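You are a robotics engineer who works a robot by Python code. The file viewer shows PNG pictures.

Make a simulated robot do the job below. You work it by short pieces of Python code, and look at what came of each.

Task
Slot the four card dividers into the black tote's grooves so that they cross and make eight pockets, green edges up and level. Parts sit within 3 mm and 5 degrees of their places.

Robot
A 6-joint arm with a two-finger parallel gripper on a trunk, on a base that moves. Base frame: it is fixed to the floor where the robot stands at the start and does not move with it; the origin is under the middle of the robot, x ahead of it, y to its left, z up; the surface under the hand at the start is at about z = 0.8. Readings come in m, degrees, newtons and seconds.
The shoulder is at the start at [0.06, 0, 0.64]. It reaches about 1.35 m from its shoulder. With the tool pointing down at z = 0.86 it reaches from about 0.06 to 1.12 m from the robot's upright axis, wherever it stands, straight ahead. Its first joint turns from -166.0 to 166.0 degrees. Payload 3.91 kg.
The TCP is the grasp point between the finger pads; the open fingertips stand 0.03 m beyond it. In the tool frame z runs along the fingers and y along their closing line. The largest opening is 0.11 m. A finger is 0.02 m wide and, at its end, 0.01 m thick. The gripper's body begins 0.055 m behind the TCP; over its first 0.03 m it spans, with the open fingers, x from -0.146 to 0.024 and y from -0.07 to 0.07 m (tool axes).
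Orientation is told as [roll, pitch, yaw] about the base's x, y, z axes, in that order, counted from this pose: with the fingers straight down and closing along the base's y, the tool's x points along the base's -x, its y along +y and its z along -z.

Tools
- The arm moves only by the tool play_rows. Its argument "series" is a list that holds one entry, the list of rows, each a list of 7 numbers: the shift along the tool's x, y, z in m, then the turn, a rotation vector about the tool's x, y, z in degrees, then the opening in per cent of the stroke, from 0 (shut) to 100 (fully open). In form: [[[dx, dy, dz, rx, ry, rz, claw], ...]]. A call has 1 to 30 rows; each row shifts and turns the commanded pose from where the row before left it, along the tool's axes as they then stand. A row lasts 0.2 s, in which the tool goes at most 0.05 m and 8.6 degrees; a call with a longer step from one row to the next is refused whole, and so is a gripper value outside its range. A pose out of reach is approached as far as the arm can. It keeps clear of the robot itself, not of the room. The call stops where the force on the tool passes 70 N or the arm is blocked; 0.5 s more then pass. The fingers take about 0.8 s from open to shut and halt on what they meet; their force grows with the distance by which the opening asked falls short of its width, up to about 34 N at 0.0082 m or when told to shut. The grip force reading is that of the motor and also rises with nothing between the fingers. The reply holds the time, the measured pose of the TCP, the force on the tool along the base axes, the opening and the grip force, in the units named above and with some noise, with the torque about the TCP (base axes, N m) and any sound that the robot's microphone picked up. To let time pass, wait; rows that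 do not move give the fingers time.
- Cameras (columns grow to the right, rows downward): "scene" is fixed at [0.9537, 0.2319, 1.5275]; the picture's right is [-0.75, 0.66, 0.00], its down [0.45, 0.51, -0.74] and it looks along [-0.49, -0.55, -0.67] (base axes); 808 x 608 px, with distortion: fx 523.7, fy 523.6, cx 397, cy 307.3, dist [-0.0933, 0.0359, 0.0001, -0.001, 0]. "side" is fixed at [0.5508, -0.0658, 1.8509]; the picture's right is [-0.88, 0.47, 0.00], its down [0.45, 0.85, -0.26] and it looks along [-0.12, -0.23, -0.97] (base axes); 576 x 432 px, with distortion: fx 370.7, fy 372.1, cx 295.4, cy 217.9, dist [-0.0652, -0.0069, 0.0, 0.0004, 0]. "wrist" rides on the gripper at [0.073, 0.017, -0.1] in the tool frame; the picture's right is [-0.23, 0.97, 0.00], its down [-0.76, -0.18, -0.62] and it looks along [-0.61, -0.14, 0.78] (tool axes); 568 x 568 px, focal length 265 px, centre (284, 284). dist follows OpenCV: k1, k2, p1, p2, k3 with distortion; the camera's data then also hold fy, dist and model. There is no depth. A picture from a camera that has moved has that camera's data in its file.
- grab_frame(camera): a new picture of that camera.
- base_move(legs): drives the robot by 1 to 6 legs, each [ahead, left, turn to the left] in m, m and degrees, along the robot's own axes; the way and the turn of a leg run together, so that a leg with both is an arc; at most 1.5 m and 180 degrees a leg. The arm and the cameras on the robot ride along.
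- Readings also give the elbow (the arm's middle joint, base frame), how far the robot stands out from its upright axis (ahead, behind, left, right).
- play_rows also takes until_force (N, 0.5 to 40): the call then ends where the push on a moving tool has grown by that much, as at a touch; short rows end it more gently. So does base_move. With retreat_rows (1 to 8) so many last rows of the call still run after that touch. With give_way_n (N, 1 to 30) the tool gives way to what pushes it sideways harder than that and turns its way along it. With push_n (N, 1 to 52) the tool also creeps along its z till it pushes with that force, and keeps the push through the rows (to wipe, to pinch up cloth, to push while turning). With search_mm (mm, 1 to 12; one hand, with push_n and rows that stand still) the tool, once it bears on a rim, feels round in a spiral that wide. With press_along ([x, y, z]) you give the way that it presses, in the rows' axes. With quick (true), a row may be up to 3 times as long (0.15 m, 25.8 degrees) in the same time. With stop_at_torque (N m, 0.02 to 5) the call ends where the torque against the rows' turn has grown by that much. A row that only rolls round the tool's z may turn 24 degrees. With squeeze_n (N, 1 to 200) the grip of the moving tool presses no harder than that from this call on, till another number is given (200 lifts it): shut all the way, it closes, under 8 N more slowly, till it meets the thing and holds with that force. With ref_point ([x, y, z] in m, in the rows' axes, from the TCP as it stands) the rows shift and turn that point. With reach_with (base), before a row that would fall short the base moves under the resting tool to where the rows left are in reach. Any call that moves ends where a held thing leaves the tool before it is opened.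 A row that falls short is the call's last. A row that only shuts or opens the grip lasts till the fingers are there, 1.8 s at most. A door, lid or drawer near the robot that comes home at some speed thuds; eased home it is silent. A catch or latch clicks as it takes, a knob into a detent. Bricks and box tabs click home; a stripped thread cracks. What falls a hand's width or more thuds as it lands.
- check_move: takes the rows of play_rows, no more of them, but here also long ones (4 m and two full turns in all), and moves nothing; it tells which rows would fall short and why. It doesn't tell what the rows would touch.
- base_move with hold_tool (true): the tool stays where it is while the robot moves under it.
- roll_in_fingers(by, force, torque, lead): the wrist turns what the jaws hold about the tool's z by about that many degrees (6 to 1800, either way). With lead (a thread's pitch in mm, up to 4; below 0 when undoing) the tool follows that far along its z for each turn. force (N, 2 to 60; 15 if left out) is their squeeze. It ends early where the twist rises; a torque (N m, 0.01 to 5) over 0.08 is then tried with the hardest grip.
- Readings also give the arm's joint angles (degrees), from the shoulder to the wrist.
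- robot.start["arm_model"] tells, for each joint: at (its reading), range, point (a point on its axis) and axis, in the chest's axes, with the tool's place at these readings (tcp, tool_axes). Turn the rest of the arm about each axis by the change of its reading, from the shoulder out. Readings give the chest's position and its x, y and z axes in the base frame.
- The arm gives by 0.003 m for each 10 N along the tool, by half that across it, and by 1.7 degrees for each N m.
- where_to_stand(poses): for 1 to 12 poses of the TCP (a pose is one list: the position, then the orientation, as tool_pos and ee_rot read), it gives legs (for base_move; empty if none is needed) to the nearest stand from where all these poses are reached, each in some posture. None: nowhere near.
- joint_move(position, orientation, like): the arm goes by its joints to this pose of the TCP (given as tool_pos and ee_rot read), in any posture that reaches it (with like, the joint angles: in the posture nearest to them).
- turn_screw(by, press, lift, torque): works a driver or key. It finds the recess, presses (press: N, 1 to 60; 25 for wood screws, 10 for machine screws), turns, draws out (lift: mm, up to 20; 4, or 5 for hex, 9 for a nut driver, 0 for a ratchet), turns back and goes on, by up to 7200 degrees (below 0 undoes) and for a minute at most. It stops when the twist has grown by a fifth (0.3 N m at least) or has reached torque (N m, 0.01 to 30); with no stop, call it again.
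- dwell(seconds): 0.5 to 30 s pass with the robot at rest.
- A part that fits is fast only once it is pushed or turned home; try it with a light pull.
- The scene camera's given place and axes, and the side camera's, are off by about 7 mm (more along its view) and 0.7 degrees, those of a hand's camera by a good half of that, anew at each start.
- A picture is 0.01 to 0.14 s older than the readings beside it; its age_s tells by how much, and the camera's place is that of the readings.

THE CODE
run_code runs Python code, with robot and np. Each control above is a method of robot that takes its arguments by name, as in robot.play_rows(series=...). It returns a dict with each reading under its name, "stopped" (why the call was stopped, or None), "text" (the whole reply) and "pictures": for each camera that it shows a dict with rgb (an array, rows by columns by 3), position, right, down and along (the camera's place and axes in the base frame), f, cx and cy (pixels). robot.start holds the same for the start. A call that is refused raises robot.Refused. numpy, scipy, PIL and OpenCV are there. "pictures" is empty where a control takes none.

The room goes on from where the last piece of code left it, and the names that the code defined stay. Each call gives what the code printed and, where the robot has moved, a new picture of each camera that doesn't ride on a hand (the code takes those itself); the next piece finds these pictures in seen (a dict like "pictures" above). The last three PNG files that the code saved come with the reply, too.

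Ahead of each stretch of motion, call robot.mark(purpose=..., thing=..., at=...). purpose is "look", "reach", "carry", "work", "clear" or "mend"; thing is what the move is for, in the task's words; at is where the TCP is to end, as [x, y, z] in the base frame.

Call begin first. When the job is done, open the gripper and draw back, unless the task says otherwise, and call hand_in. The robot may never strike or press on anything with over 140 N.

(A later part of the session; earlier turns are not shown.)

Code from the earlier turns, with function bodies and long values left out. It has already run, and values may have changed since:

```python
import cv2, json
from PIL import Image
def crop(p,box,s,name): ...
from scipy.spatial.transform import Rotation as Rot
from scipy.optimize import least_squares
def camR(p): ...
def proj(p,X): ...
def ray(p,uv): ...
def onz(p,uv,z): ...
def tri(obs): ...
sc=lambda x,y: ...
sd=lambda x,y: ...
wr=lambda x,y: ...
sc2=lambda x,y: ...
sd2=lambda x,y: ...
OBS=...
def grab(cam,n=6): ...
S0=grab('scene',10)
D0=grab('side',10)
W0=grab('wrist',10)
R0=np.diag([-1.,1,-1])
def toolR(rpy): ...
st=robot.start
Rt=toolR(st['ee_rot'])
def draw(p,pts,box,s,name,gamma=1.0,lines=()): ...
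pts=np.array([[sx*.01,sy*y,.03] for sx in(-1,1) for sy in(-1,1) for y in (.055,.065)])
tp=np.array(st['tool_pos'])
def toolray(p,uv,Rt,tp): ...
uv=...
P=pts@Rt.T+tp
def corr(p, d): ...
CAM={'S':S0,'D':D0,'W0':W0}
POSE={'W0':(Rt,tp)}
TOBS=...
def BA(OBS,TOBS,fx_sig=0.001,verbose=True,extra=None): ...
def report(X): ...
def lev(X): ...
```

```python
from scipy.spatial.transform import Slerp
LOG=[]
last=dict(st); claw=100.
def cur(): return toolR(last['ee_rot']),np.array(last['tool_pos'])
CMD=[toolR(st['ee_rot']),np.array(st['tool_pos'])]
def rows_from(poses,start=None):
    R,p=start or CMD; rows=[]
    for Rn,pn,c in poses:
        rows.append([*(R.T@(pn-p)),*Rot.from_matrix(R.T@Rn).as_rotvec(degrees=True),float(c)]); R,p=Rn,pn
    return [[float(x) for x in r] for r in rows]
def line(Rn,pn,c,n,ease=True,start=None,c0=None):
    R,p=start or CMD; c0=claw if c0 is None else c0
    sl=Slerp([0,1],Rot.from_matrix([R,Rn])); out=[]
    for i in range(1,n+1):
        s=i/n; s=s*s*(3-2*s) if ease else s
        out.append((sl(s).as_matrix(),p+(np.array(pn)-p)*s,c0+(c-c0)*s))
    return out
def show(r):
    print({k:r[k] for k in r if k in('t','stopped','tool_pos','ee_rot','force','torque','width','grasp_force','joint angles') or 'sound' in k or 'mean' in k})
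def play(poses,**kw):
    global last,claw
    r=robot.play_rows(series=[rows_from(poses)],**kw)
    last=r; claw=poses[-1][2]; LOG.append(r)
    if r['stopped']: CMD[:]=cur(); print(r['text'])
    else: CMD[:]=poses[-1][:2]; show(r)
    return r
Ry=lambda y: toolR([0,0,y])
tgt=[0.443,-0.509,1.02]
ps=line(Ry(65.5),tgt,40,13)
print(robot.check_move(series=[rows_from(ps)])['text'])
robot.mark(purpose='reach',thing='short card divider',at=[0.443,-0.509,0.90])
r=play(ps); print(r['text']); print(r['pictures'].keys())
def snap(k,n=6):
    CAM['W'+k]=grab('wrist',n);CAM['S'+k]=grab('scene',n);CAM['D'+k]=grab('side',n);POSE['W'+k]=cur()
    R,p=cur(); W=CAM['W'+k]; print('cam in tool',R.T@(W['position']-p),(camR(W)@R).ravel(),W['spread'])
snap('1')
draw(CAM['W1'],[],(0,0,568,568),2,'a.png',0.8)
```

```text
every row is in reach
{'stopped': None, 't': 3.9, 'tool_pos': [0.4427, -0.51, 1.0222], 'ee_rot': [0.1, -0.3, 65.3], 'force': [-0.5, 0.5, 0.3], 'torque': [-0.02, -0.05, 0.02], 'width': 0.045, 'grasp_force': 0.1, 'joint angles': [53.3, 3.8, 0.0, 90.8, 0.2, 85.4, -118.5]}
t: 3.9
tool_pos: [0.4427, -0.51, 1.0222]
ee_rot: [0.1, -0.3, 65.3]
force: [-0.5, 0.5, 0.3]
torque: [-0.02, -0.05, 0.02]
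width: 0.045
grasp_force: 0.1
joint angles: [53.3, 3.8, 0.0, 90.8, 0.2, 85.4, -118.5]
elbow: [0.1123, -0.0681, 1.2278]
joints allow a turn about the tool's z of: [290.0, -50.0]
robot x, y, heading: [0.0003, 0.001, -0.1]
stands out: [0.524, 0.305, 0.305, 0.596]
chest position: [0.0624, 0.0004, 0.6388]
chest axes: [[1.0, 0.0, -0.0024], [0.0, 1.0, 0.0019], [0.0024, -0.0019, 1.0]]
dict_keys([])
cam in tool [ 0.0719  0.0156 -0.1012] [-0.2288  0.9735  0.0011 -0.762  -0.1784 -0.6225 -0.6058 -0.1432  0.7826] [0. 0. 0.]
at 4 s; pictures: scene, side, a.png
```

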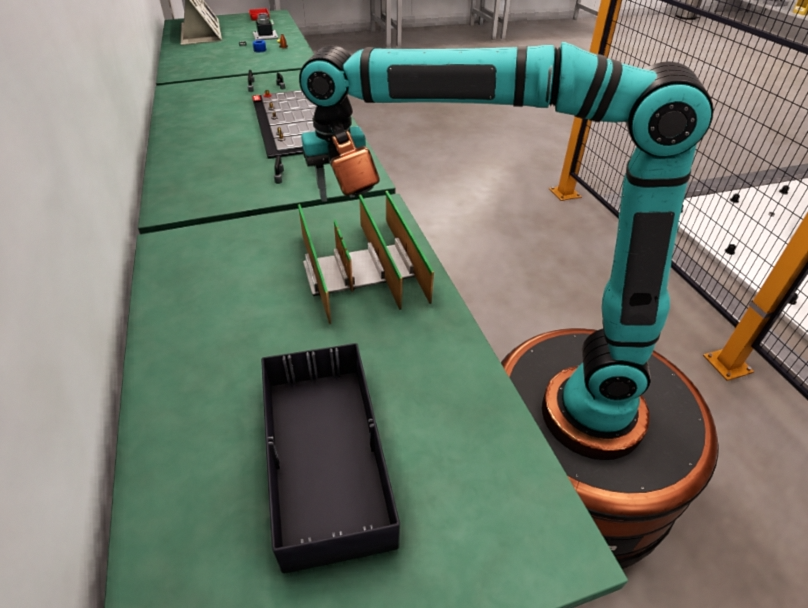

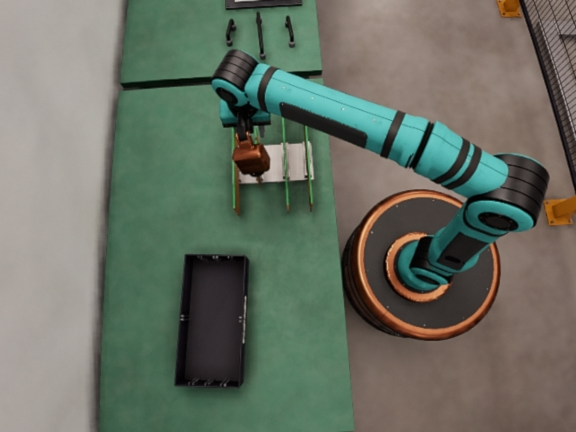

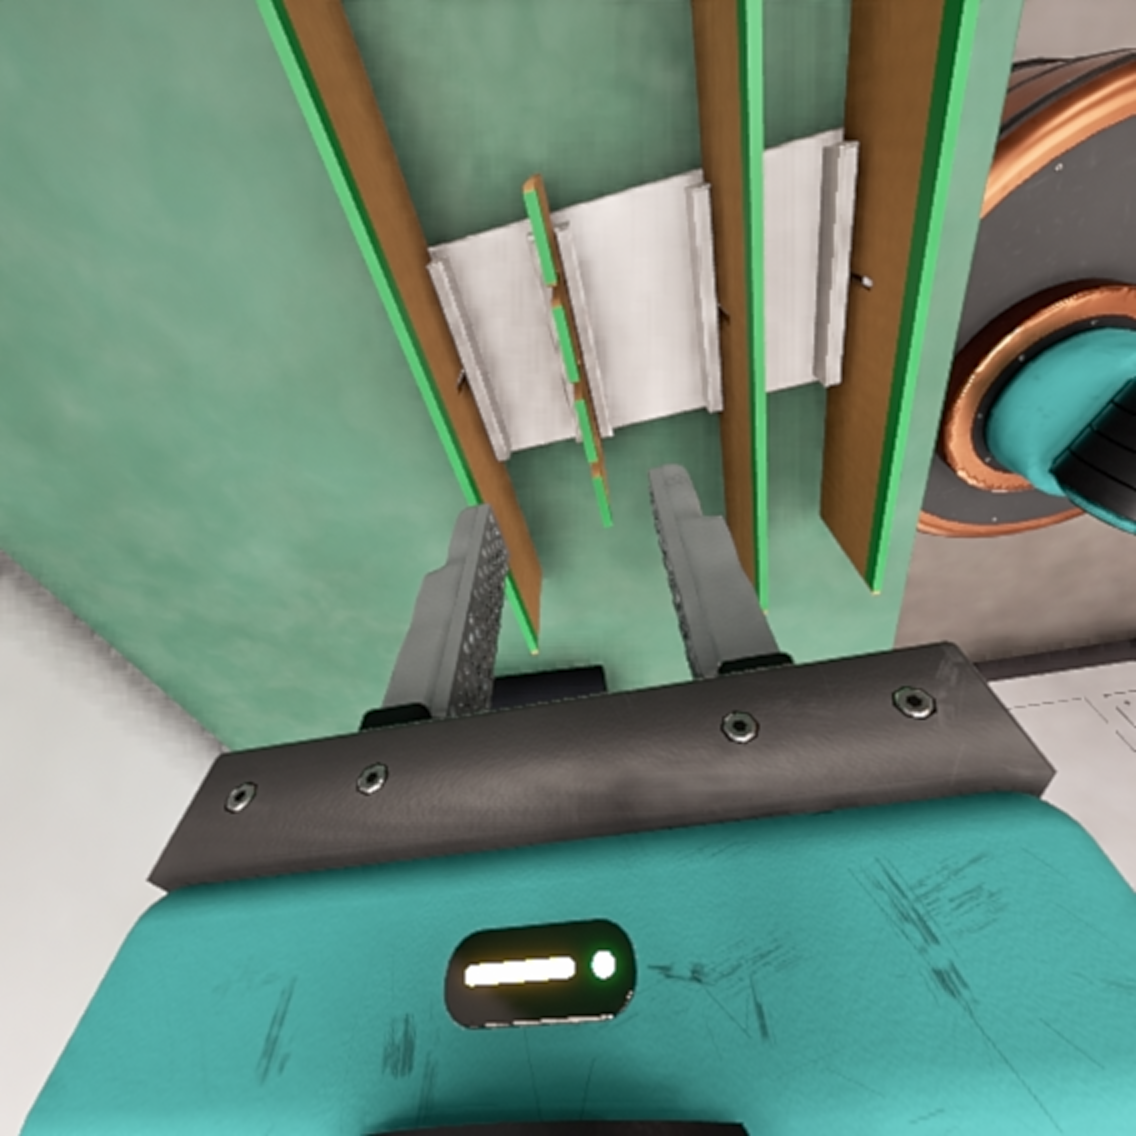

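```python
MR=camR(W0)@R0; MP=np.array([.073,.0171,-.1])
def tool_from_cam(W):
    R=camR(W).T@MR; return R,W['position']-R@MP
def rpy(R): return Rot.from_matrix(R@R0).as_euler('xyz',degrees=True)
for k in('W0','W1'):
    R,p=tool_from_cam(CAM[k]); print(p,rpy(R),POSE[k][1],rpy(POSE[k][0]))
draw(CAM['W1'],[],(235,80,345,215),8,'a.png',0.8)
draw(CAM['W1'],[],(220,215,360,340),8,'b.png',0.8)
draw(CAM['W1'],[],(320,215,460,340),8,'c.png',0.8)
```

```text
[ 0.2288 -0.5491  1.1595] [0. 0. 0.] [ 0.2259 -0.5495  1.1598] [0.  0.2 0. ]
[ 0.4446 -0.5097  1.0233] [ 0.0376 -0.2523 65.28  ] [ 0.4427 -0.51    1.0222] [ 0.1 -0.3 65.3]
at 4 s; pictures: a.png, b.png, c.png
```

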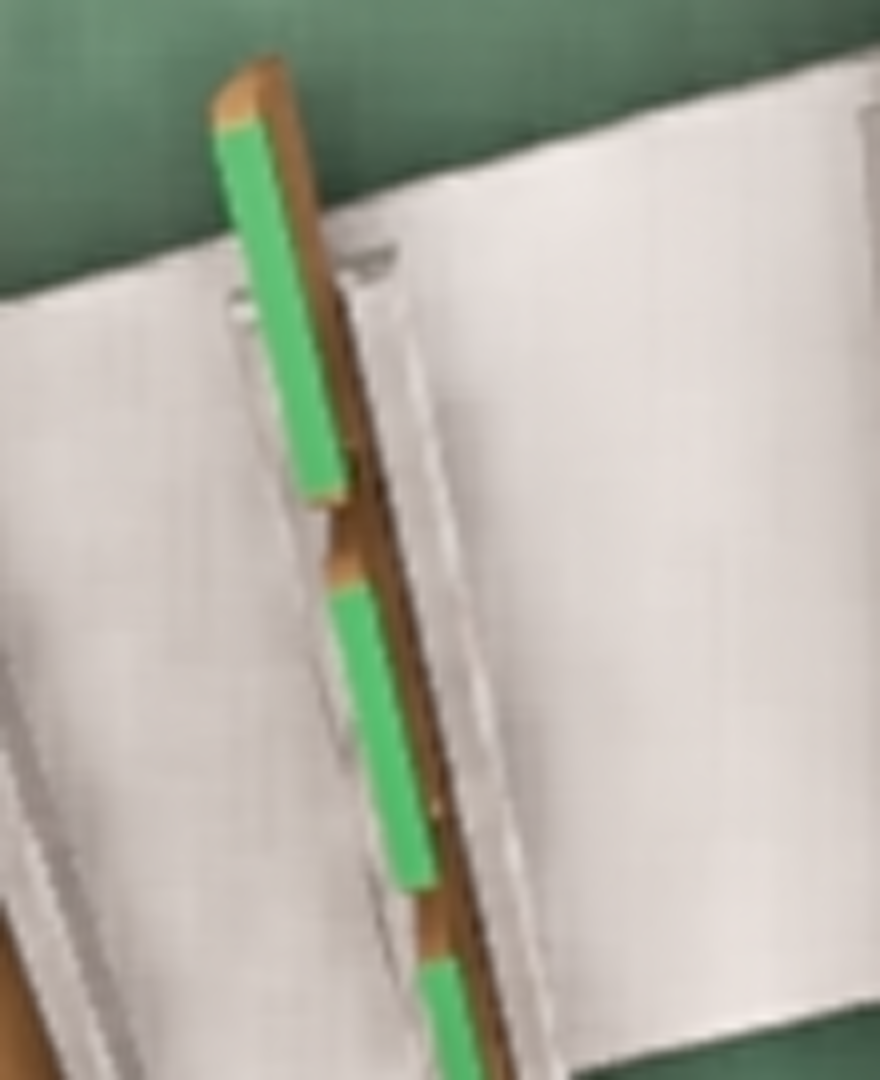

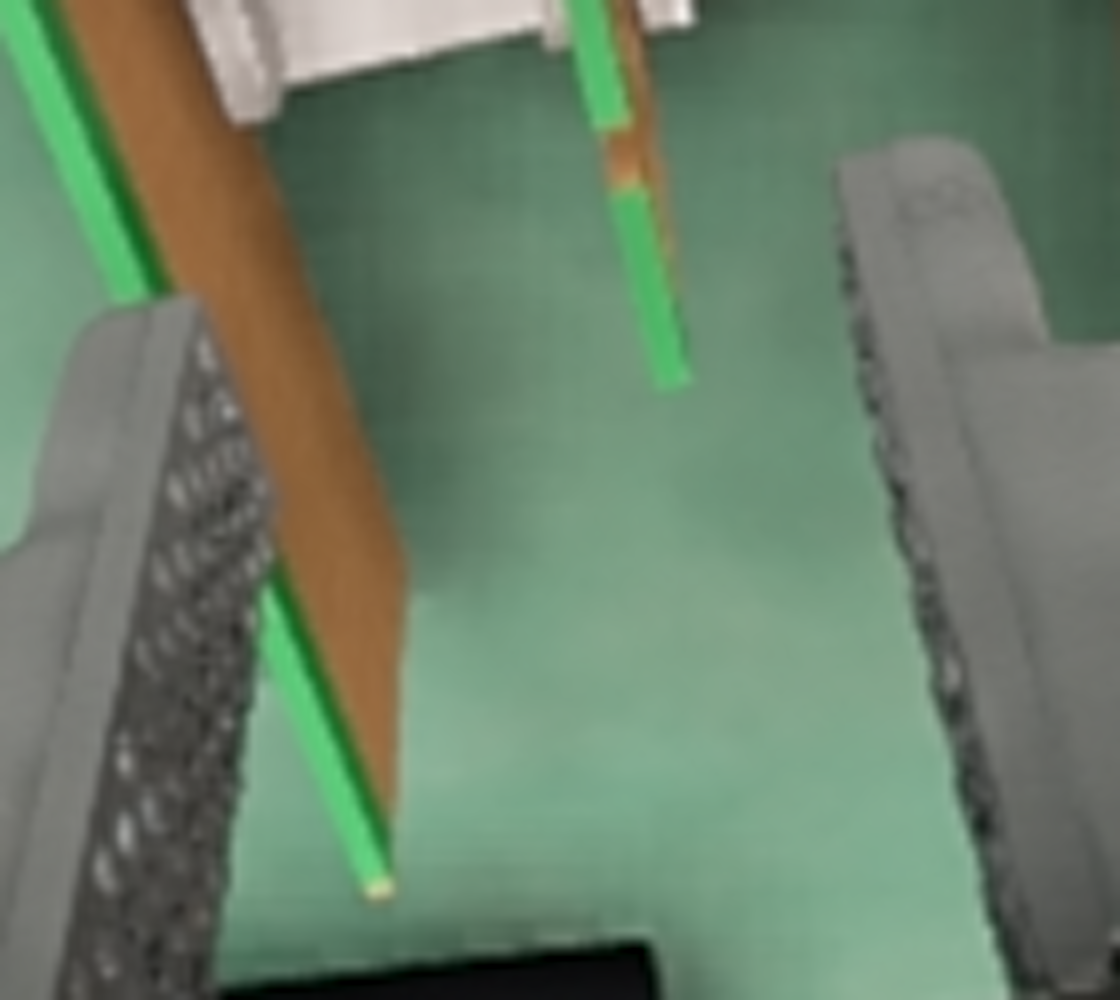

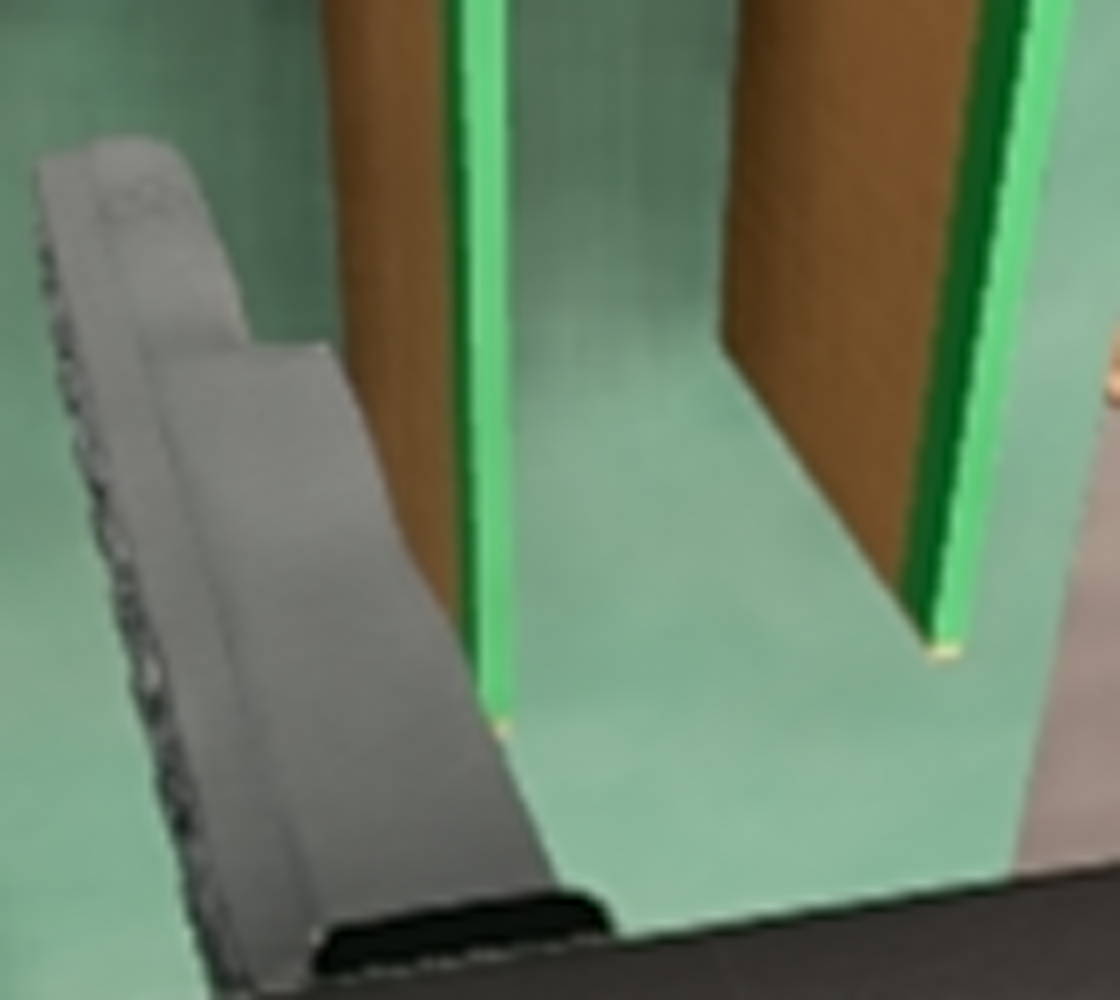

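```python
for k in('W0','W1'): POSE[k]=tool_from_cam(CAM[k])
a=lambda x,y:(235+x/8,80+y/8); b=lambda x,y:(220+x/8,215+y/8); c=lambda x,y:(320+x/8,215+y/8)
OBS['S_far'].append(('W1',a(234,112)));OBS['S_near'].append(('W1',b(676,391)))
OBS['C_near'].append(('W1',b(380,896)));OBS['B_near'].append(('W1',c(497,735)));OBS['A_near'].append(('W1',c(945,658)))
TOBS+=[('W1','W1',(.0095,-.0222,.03),b(201,294)),('W1','W1',(.0095,.0222,.03),b(838,160)),('W1','W1',(-.0095,-.0222,.03),b(279,500))]
for fs in (.001,.02):
    X,C,v=BA(OBS,TOBS,fs,extra=lev); report(X)
```

```text
S [ 1.7659  6.2602 -6.5511] [-0.2072  0.4931 -0.2994]
D [-1.1187 -0.0903  6.3132] [-0.1581 -0.0316 -0.2222]
W [-2.9085 -6.5555 -6.8902] [-0.0654  0.3447  0.3377]
finger [-0.335  -0.2354] cost 24.233161878882523
[('S_far', 'S', [-0.4, -0.8]), ('tool', 'W1', [1.0, -0.2]), ('tool', 'W1', [-2.0, 0.4]), ('tool', 'W1', [0.9, -0.4])]
A 0.3176 65.56 [ 0.312  -0.4479  0.8942] dz -0.0001 h [0.0017 0.0002 0.0837]
B 0.3176 65.58 [ 0.3704 -0.4743  0.8941] dz -0.0 h [0.0008 0.0008 0.0829]
S 0.15 65.68 [ 0.4429 -0.5071  0.8937] dz 0.0003 h [ 0.     -0.0004  0.0835]
C 0.3177 65.58 [ 0.5015 -0.5333  0.8941] dz 0.0001 h [0.0004 0.0005 0.083 ]
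T_fl T_fr 0.1612 151.3 [ 0.6663 -0.3017  0.8757]
T_nl T_nr 0.1595 151.42 [ 0.8233 -0.0159  0.8756]
T_fl T_nl 0.3263 61.36 [ 0.8152 -0.1972  0.8757]
T_fr T_nr 0.326 61.07 [ 0.6744 -0.1204  0.8755]
G_l G_r 0.1489 151.09 [ 0.7449 -0.1593  0.8738]
S [ 2.1247  6.2285 -5.5754] [-0.1951  0.4813 -0.3511]
D [-1.3907  0.0197  7.1115] [-0.1482 -0.011  -0.2719]
W [-2.9168 -6.0703 -6.5911] [-0.0303  0.3891  0.3167]
finger [-0.8476 -0.2339] cost 24.091469554793992
[('S_far', 'S', [-0.4, -0.8]), ('tool', 'W1', [1.0, -0.2]), ('tool', 'W1', [-2.0, 0.4]), ('tool', 'W1', [0.9, -0.4])]
A 0.3173 65.6 [ 0.3121 -0.4478  0.8944] dz -0.0001 h [0.0017 0.0002 0.0836]
B 0.3173 65.62 [ 0.3706 -0.4741  0.8944] dz -0.0 h [0.0008 0.0008 0.0828]
S 0.1498 65.72 [ 0.443  -0.5068  0.894 ] dz 0.0004 h [ 0.     -0.0004  0.0834]
C 0.3174 65.63 [ 0.5015 -0.533   0.8944] dz 0.0001 h [0.0005 0.0005 0.0829]
T_fl T_fr 0.161 151.36 [ 0.6659 -0.3015  0.8759]
T_nl T_nr 0.1593 151.47 [ 0.8226 -0.0159  0.8759]
T_fl T_nl 0.3259 61.4 [ 0.8146 -0.197   0.876 ]
T_fr T_nr 0.3256 61.11 [ 0.674  -0.1204  0.8758]
G_l G_r 0.1488 151.13 [ 0.7444 -0.1591  0.8741]
at 4 s; pictures: none, as the robot has not moved
```

```python
def sync():
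    W=robot.grab_frame(camera='wrist')['pictures']['wrist']; CMD[:]=tool_from_cam(W); return CMD[0],CMD[1]
def play(poses,**kw):
    global last,claw
    r=robot.play_rows(series=[rows_from(poses)],**kw)
    last=r; claw=poses[-1][2]; LOG.append(r)
    show(r)
    ex=[l for l in r['text'].split('\n') if l.split(':')[0] not in('t','tool_pos','ee_rot','force','torque','width','grasp_force','joint angles','elbow','robot x, y, heading','stands out','chest position','chest axes',"joints allow a turn about the tool's z of")]
    if ex: print(ex)
    R,p=sync(); print('  pose',p,rpy(R),'err mm',((p-poses[-1][1])*1000).round(1))
    return r
def snap(k,n=6):
    CAM['W'+k]=grab('wrist',n);CAM['S'+k]=grab('scene',n);CAM['D'+k]=grab('side',n);POSE['W'+k]=tool_from_cam(CAM['W'+k])
    print('snap',k,POSE['W'+k][1],rpy(POSE['W'+k][0]),CAM['W'+k]['spread'])
def cc(k): return corr(CAM[k],v[{'S':0,'D':6,'W':12}[k[0]]:][:6])
sync()
robot.mark(purpose='reach',thing='short card divider',at=[0.4429,-0.5071,0.890])
r=play(line(Ry(65.6),[0.4429,-0.5071,0.890],22,7))
snap('2')
W=cc('W2'); R,p=POSE['W2']
draw(W,proj(W,[X['S_far'],X['S_near']]),(134,0,434,380),3,'a.png',0.8,lines=[proj(W,np.array([[.075,0,-.004],[0,0,-.004]])@R.T+p)])
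print([R.T@(X[k]-p) for k in('S_far','S_near')])
```

```text
{'stopped': None, 't': 5.8, 'tool_pos': [0.4423, -0.5068, 0.8885], 'ee_rot': [-0.1, -0.1, 65.6], 'force': [-0.4, -0.5, -1.2], 'torque': [-0.01, -0.03, -0.05], 'width': 0.025, 'grasp_force': 0.1, 'joint angles': [52.9, 5.0, 0.0, 103.6, 0.1, 71.3, -118.6]}
  pose [ 0.4441 -0.5062  0.8892] [ 0.0095 -0.1391 65.692 ] err mm [ 1.2  0.9 -0.8]
snap 2 [ 0.4441 -0.5062  0.8892] [ 0.0095 -0.1391 65.692 ] [0. 0. 0.]
[array([ 0.0759,  0.0007, -0.0048]), array([-0.0739,  0.0008, -0.0048])]
at 6 s; pictures: scene, side, a.png
```

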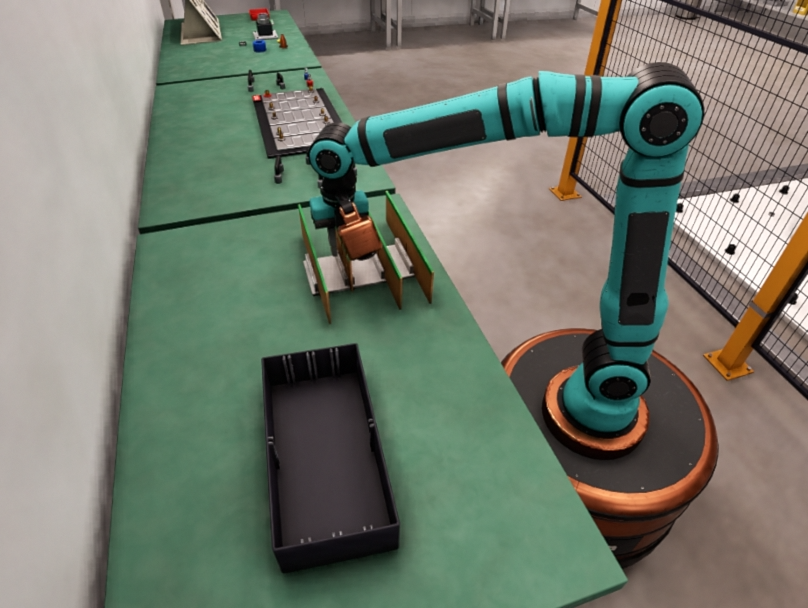

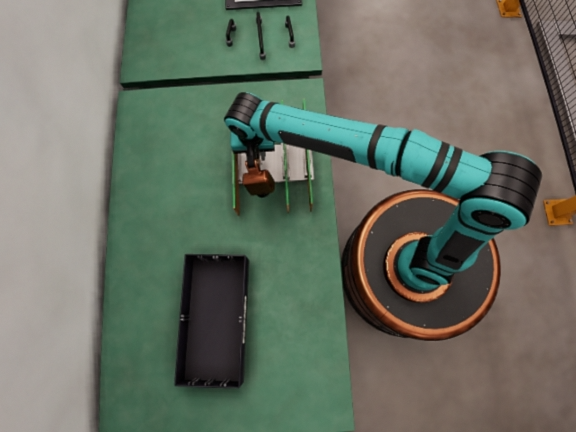

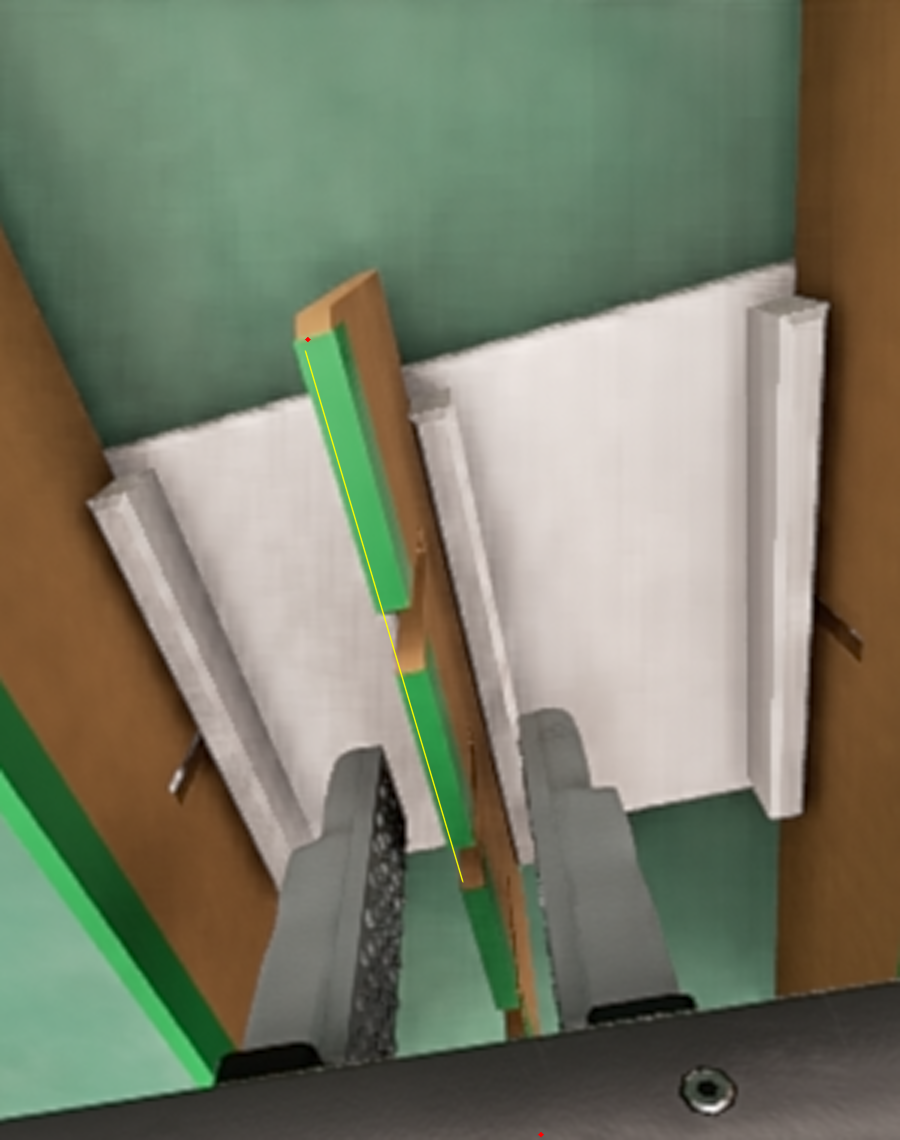

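```python
draw(CAM['W2'],[],(220,80,310,170),11,'a.png',0.8)
draw(CAM['W2'],[],(230,165,350,350),7,'b.png',0.8)
draw(CAM['W0'],[],(280,235,385,300),12,'c.png',0.8)
```

```text
at 6 s; pictures: a.png, b.png, c.png
```

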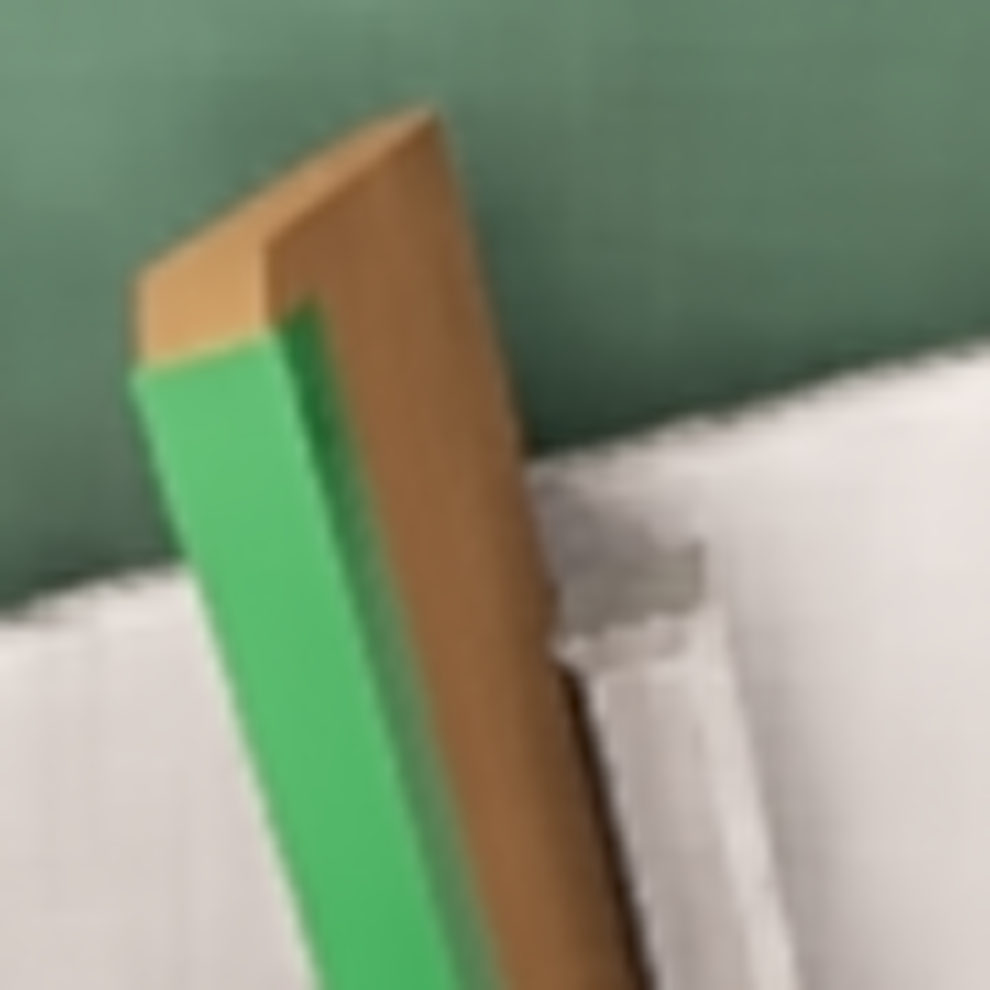

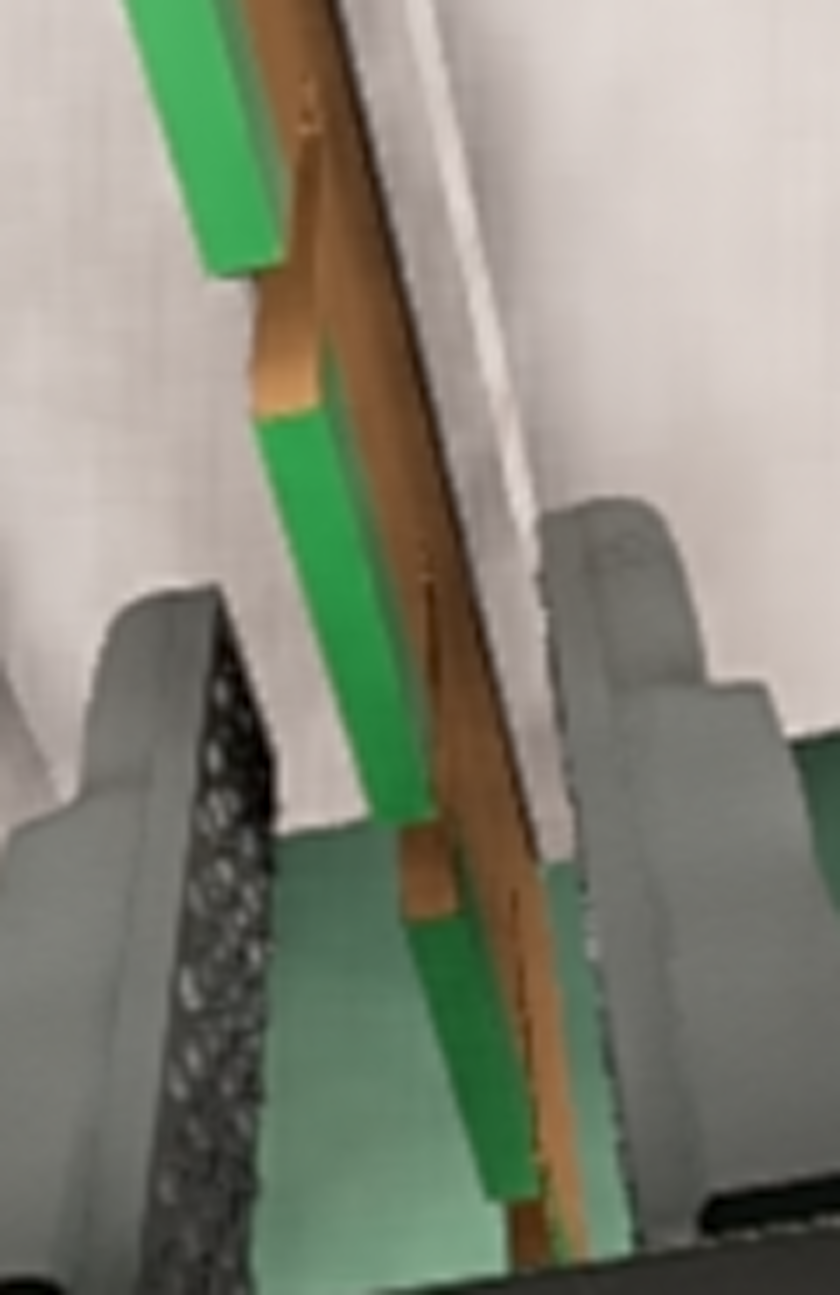

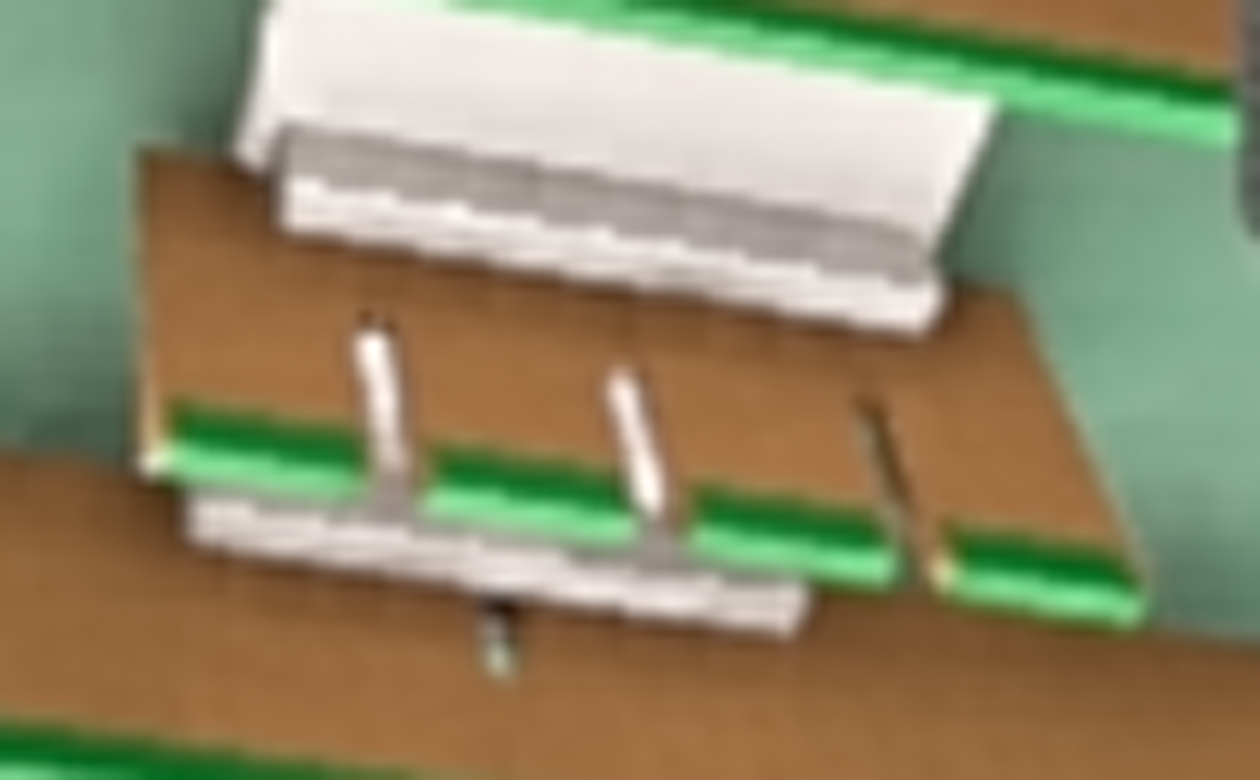

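```python
a2=lambda x,y:(220+x/11,80+y/11); b2=lambda x,y:(230+x/7,165+y/7); c0=lambda x,y:(280+x/12,235+y/12)
OBS['g1']=[('W2',a2(205,355)),('W1',a(238,129))]
OBS['g2']=[('W2',b2(251,270)),('W1',a(325,493))]
OBS['g3']=[('W2',b2(289,413)),('W1',a(347,588))]
OBS['g4']=[('W2',b2(405,823)),('W1',a(418,890))]
OBS['g5']=[('W2',b2(431,919)),('W1',a(437,960))]
OBS['g6']=[('W2',b2(511,1199)),('W1',b(612,129)),('W0',c0(895,573))]
OBS['S_fb']=[('W2',a2(438,105)),('W1',a(287,55)),('W0',c0(137,145))]
TOBS+=[('W2','W2',(.0095,-.0122,.03),b2(219,583)),('W2','W2',(.0095,.0122,.03),b2(539,514))]
def lev(X):
    z=np.array([X[n+e][2] for n in 'ABSC' for e in('_near','_far')]); t=np.array([X['T_'+e][2] for e in('fl','fr','nl','nr')]); g=np.array([X['g%d'%i][2] for i in range(1,7)])
    return np.r_[z-z.mean(),t-t.mean(),(g-g.mean())*3]/.0005
X,C,v=BA(OBS,TOBS,.001,extra=lev); report(X)
R,p=POSE['W2']
for k in ['S_far','g1','g2','g3','g4','g5','g6','S_near','S_fb','S_nb']: print(k,X[k],R.T@(X[k]-p)*1000)
W=cc('W2')
for uv in [a2(133,377),a2(277,333),a2(135,280),a2(266,243)]: print(R.T@(onz(W,uv,X['g1'][2])-p)*1000)
print(R.T@(W['position']-p))
```

```text
S [  0.8478   9.2898 -11.5723] [-0.2076  0.6167 -0.512 ]
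D [-3.1287 -0.0475  3.3122] [-0.271   0.1404 -0.3395]
W [-2.9648 -4.796  -6.0922] [0.409  0.3977 0.3522]
finger [-0.9808 -0.2   ] cost 39.24528614941454
[('S_far', 'S', [-0.4, -0.9]), ('tool', 'W0', [0.8, -0.2]), ('tool', 'W1', [1.0, -0.3]), ('tool', 'W1', [-1.9, 0.2]), ('tool', 'W1', [0.9, -0.3]), ('tool', 'W2', [1.6, -0.4]), ('tool', 'W2', [-2.0, 0.5])]
A 0.319 65.64 [ 0.3115 -0.4469  0.8915] dz 0.0001 h [ 0.0021 -0.      0.084 ]
B 0.319 65.64 [ 0.3703 -0.4734  0.8913] dz 0.0 h [0.0011 0.0006 0.0833]
S 0.1511 65.74 [ 0.4431 -0.5065  0.8908] dz 0.0005 h [ 0.0005 -0.0004  0.0844]
C 0.3189 65.59 [ 0.5019 -0.5326  0.8911] dz 0.0 h [0.0009 0.0004 0.0842]
T_fl T_fr 0.1621 151.49 [ 0.6673 -0.2999  0.8721]
T_nl T_nr 0.1606 151.54 [ 0.825  -0.0122  0.8721]
T_fl T_nl 0.3281 61.4 [ 0.8171 -0.1945  0.8721]
T_fr T_nr 0.328 61.13 [ 0.6753 -0.1176  0.872 ]
G_l G_r 0.1499 151.15 [ 0.7463 -0.1566  0.8702]
S_far [ 0.4121 -0.5753  0.8906] [76.1975  0.7426 -1.5721]
g1 [ 0.4125 -0.5744  0.8909] [75.2318  0.7562 -1.8624]
g2 [ 0.4248 -0.5464  0.8909] [44.6312  1.0695 -1.7952]
g3 [ 0.4285 -0.5385  0.8909] [35.8615  0.9316 -1.7719]
g4 [ 0.4414 -0.5101  0.8908] [ 4.6539  0.8418 -1.677 ]
g5 [ 0.445  -0.5022  0.8909] [-3.9592  0.8452 -1.7066]
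g6 [ 0.458  -0.4738  0.8909] [-35.2153   0.6718  -1.5902]
S_near [ 0.4742 -0.4376  0.891 ] [-74.8784   0.8627  -1.6717]
S_fb [ 0.4092 -0.5756  0.8076] [77.7856  3.2332 81.4029]
S_nb [ 0.4736 -0.4372  0.8067] [-74.8253   1.5112  82.6873]
[75.25   -1.4315 -1.8628]
[75.3121  2.9592 -1.8622]
[77.4453 -0.5665 -1.868 ]
[77.419   3.3343 -1.8673]
[ 0.081   0.0159 -0.1018]
at 6 s; pictures: none, as the robot has not moved
```

```python
R,p=sync()
pg=p+R@np.array([0,0.0008,0])
robot.mark(purpose='reach',thing='short card divider',at=pg.tolist())
r=play([(R,pg,10),(R,pg,0)])
snap('3')
draw(CAM['W3'],[],(134,0,434,380),3,'a.png',0.8)
```

```text
{'stopped': None, 't': 6.5, 'tool_pos': [0.4424, -0.5048, 0.8885], 'ee_rot': [-0.4, 0.0, 65.6], 'force': [-1.0, 0.3, 0.3], 'torque': [-0.02, 0.02, 0.01], 'width': 0.0037, 'grasp_force': 34.1, 'joint angles': [53.0, 4.8, 0.0, 103.8, 0.1, 71.0, -118.6]}
  pose [ 0.4435 -0.504   0.8882] [-0.3462 -0.0013 65.6632] err mm [ 0.1  1.9 -1. ]
snap 3 [ 0.4435 -0.504   0.8882] [-0.3462 -0.0013 65.6632] [0. 0. 0.]
at 7 s; pictures: scene, side, a.png
```

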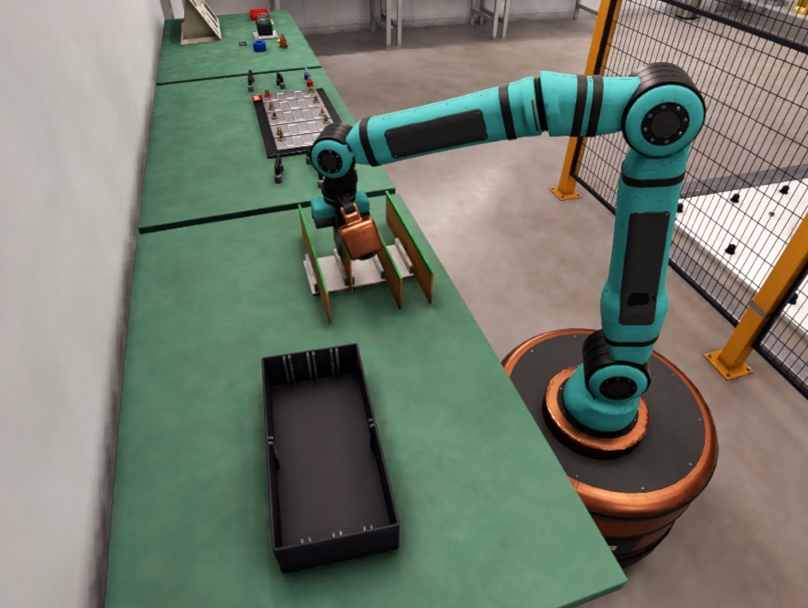

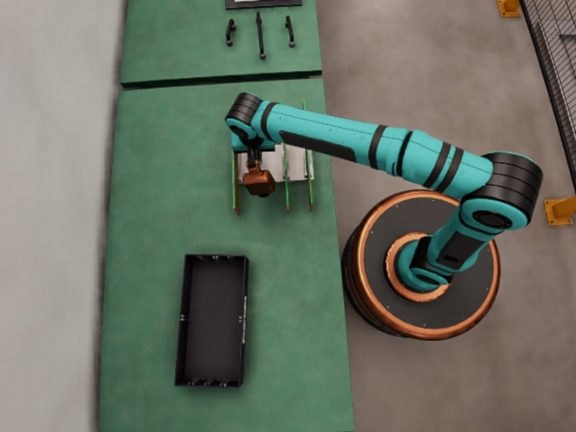

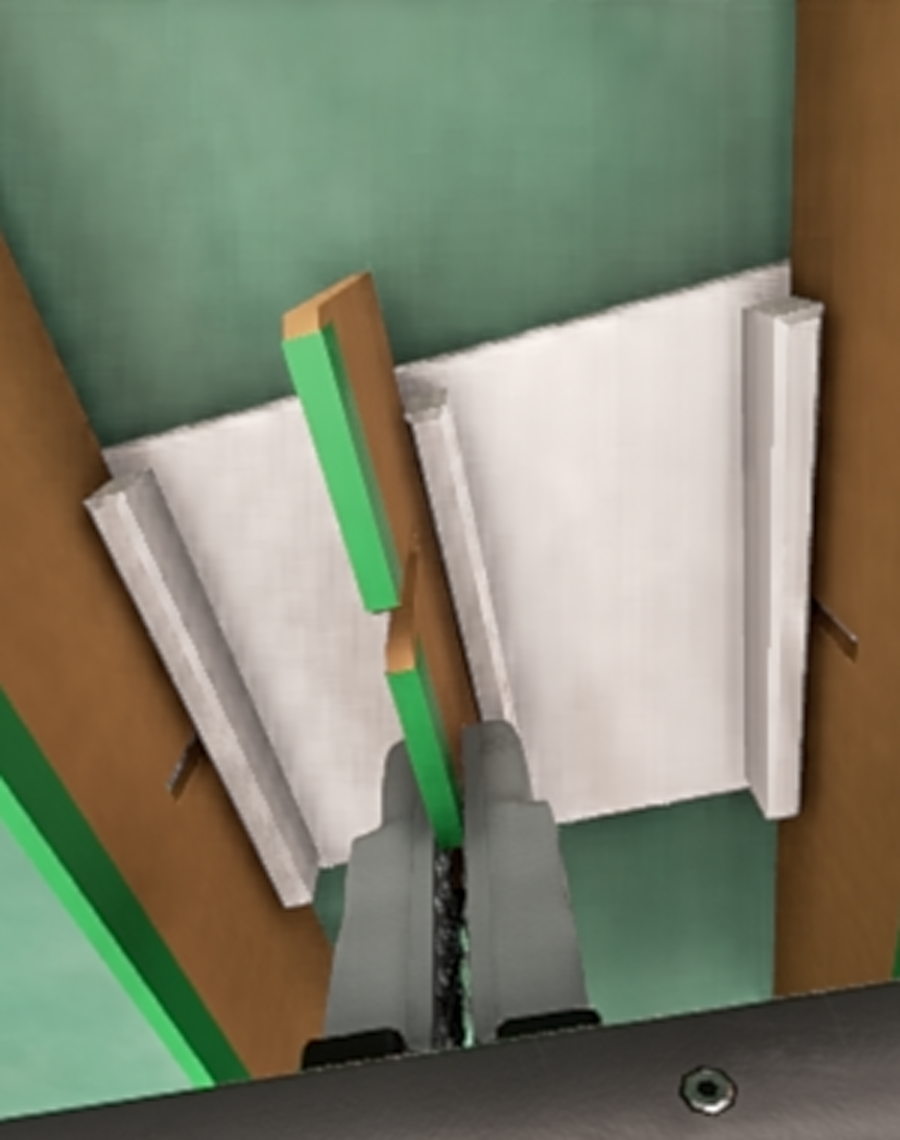

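```python
def gray(p): return cv2.cvtColor(p['rgb'],cv2.COLOR_RGB2GRAY)
pts=np.float32([[134+795/3,262/3],[134+802/3,816/3],[134+88/3,503/3],[134+105/3,450/3],[134+827/3,305/3],[134+175/3,785/3],[134+448/3,400/3]]).reshape(-1,1,2)
q,s_,e=cv2.calcOpticalFlowPyrLK(gray(CAM['W2']),gray(CAM['W3']),pts,None,winSize=(15,15),maxLevel=1)
zs=[.807,.825,.825,.807,.825,.845,.825]
for u,u2,z in zip(pts[:,0],q[:,0],zs):
    Xw=onz(cc('W2'),u,z); W=cc('W2'); W['position']=W['position']+POSE['W2'][0]@[0,.0008,0]
    print('seen',u2-u,'by readings',proj(cc('W3'),Xw)[0]-u,'by command',proj(W,Xw)[0]-u)
print(LOG[-1]['text']); print(LOG[-2]['text'])
g=robot.grab_frame(camera='wrist'); print({a:b for a,b in g['pictures']['wrist'].items() if a!='rgb'}, CAM['W3']['position'])
```

```text
seen [-1.5009  0.106 ] by readings [-0.9183 -2.9239] by command [-1.4754  0.408 ]
seen [-0.9603  0.2296] by readings [-0.58   -0.2364] by command [-1.0681  0.1984]
seen [-1.4436 -0.5379] by readings [-3.3228 -2.1041] by command [-1.2383  0.332 ]
seen [-1.3643 -0.3853] by readings [-2.8723 -2.0677] by command [-1.1639  0.3224]
seen [-1.5442  0.154 ] by readings [-1.0545 -2.9983] by command [-1.5991  0.4287]
seen [-0.9149 -2.6483] by readings [-3.0179 -1.1935] by command [-1.1335  0.241 ]
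seen [-2.0319 -0.2448] by readings [-2.6252 -2.468 ] by command [-1.4147  0.3809]
t: 6.5
tool_pos: [0.4424, -0.5048, 0.8885]
ee_rot: [-0.4, 0.0, 65.6]
force: [-1.0, 0.3, 0.3]
torque: [-0.02, 0.02, 0.01]
width: 0.0037
grasp_force: 34.1
joint angles: [53.0, 4.8, 0.0, 103.8, 0.1, 71.0, -118.6]
elbow: [0.1176, -0.0749, 1.2266]
joints allow a turn about the tool's z of: [290.0, -50.0]
robot x, y, heading: [0.0003, 0.001, -0.1]
stands out: [0.522, 0.305, 0.305, 0.59]
chest position: [0.0619, -0.0013, 0.6386]
chest axes: [[1.0, 0.0, -0.0024], [0.0, 1.0, 0.0019], [0.0024, -0.0019, 1.0]]
t: 5.8
tool_pos: [0.4423, -0.5068, 0.8885]
ee_rot: [-0.1, -0.1, 65.6]
force: [-0.4, -0.5, -1.2]
torque: [-0.01, -0.03, -0.05]
width: 0.025
grasp_force: 0.1
joint angles: [52.9, 5.0, 0.0, 103.6, 0.1, 71.3, -118.6]
elbow: [0.1188, -0.0764, 1.2241]
joints allow a turn about the tool's z of: [290.0, -50.0]
robot x, y, heading: [0.0003, 0.001, -0.1]
stands out: [0.524, 0.305, 0.305, 0.592]
chest position: [0.062, -0.0014, 0.6386]
chest axes: [[1.0, 0.0, -0.0025], [0.0, 1.0, 0.002], [0.0025, -0.002, 1.0]]
{'position': array([ 0.3973, -0.5632,  0.9881]), 'right': array([-0.7929,  0.6093, -0.0057]), 'down': array([0.4733, 0.6217, 0.624 ]), 'along': array([ 0.3838,  0.4921, -0.7813]), 'f': 265.1, 'cx': 284.0, 'cy': 284.0, 'age_s': 0.031} [ 0.3973 -0.5632  0.9881]
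at 7 s; pictures: none, as the robot has not moved
```

```python
def comp(A,B): return A[0]@B[0],A[1]+A[0]@B[1]
def inv(A): return A[0].T,-A[0].T@A[1]
N1=(Ry(65.5),np.array([0.443,-0.509,1.02]))
N2=comp(N1,comp(inv(POSE['W1']),(Ry(65.6),np.array([0.4429,-0.5071,0.890]))))
N3=comp(N2,(np.eye(3),np.array([0,.0008,0])))
est=[comp(POSE[k],comp(inv(N),N3)) for k,N in(('W1',N1),('W2',N2),('W3',N3))]
for e in est: print(e[1],rpy(e[0]))
E3=(Rot.from_matrix([e[0] for e in est]).mean().as_matrix(),np.mean([e[1] for e in est],0))
CH={'W3':E3,'W2':comp(E3,comp(inv(N3),N2)),'W1':comp(E3,comp(inv(N3),N1))}
CMD[:]=E3; print(E3[1],rpy(E3[0]))
RES=[]
def play(poses,**kw):
    global last,claw
    r=robot.play_rows(series=[rows_from(poses)],**kw)
    last=r; claw=poses[-1][2]; LOG.append(r)
    show(r)
    ex=[l for l in r['text'].split('\n') if l.split(':')[0] not in('t','tool_pos','ee_rot','force','torque','width','grasp_force','joint angles','elbow','robot x, y, heading','stands out','chest position','chest axes',"joints allow a turn about the tool's z of")]
    if ex: print(ex)
    R,p=tool_from_cam(robot.grab_frame(camera='wrist')['pictures']['wrist'])
    CMD[:]=poses[-1][0],np.array(poses[-1][1])
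    print('  cam pose',p,rpy(R).round(2),'err mm',((p-CMD[1])*1000).round(1),(rpy(R)-rpy(CMD[0])).round(2),'reading err',((np.array(r['tool_pos'])-CMD[1])*1000).round(1))
    RES.append((CMD[1].copy(),p-CMD[1],rpy(R)-rpy(CMD[0]),r['stopped']))
    if r['stopped']: print('STOPPED: CMD needs setting')
    return r
def snap(k,n=6):
    CAM['W'+k]=grab('wrist',n);CAM['S'+k]=grab('scene',n);CAM['D'+k]=grab('side',n);POSE['W'+k]=tool_from_cam(CAM['W'+k]);CH['W'+k]=(CMD[0].copy(),CMD[1].copy())
ss=lambda s:(lambda t:t*t*(3-2*t))(np.clip(s,0,1))
def trap(s,a=.25):
    s=float(np.clip(s,0,1)); vm=1/(1-a)
    return vm*s*s/(2*a) if s<a else (1-vm*(1-s)**2/(2*a) if s>1-a else vm*(s-a/2))
def arc(Rn,pn,ztop,n_up,i0,n_tr,n_dn=0,ov=0,c=None):
    R,p=CMD; pn=np.array(pn); sl=Slerp([0,1],Rot.from_matrix([R,Rn])); out=[]; c=claw if c is None else c
    n=max(i0+n_tr+n_dn-ov,n_up)
    for i in range(1,n+1):
        s=trap((i-i0)/n_tr); q=p+(pn-p)*s
        q[2]=p[2]+(ztop-p[2])*ss(i/n_up)+(pn[2]-ztop)*(ss((i-(n-n_dn))/n_dn) if n_dn else s)
        out.append((sl(s).as_matrix(),q,claw+(c-claw)*s))
    return out
ps=arc(Ry(-28.7),[0.7463,-0.156,1.03],1.03,8,6,16)
print(np.array([q[1] for q in ps])[:10]); print(robot.check_move(series=[rows_from(ps)])['text'])
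robot.mark(purpose='carry',thing='short card divider',at=[0.7463,-0.156,0.886])
r=play(ps); snap('4')
draw(CAM['W4'],[],(0,0,568,400),2.5,'a.png',0.6)
```

```text
[ 0.4422 -0.5068  0.89  ] [ 0.   0.  65.6]
[ 0.4434 -0.5059  0.8892] [ 0.0095 -0.1391 65.692 ]
[ 0.4435 -0.504   0.8882] [-0.3462 -0.0013 65.6632]
[ 0.443  -0.5055  0.8891] [-0.1122 -0.0468 65.6518]
[[ 0.443  -0.5055  0.8952]
 [ 0.443  -0.5055  0.9111]
 [ 0.443  -0.5055  0.9337]
 [ 0.443  -0.5055  0.9596]
 [ 0.443  -0.5055  0.9854]
 [ 0.443  -0.5055  1.008 ]
 [ 0.4462 -0.5019  1.0239]
 [ 0.4557 -0.491   1.03  ]
 [ 0.4715 -0.4728  1.03  ]
 [ 0.4936 -0.4473  1.03  ]]
every row is in reach
{'stopped': None, 't': 11.3, 'tool_pos': [0.7433, -0.1562, 1.0292], 'ee_rot': [-0.4, 0.0, -28.8], 'force': [1.2, -0.6, -0.1], 'torque': [0.0, 0.01, 0.0], 'width': 0.0034, 'grasp_force': 34.3, 'joint angles': [12.7, 9.9, 0.0, 82.7, -0.3, 87.2, 15.9]}
  cam pose [ 0.7451 -0.1545  1.0299] [ -0.29   0.03 -28.61] err mm [-1.2  1.5 -0.1] [-0.29  0.03  0.09] reading err [-3.  -0.2 -0.8]
at 11 s; pictures: scene, side, a.png
```

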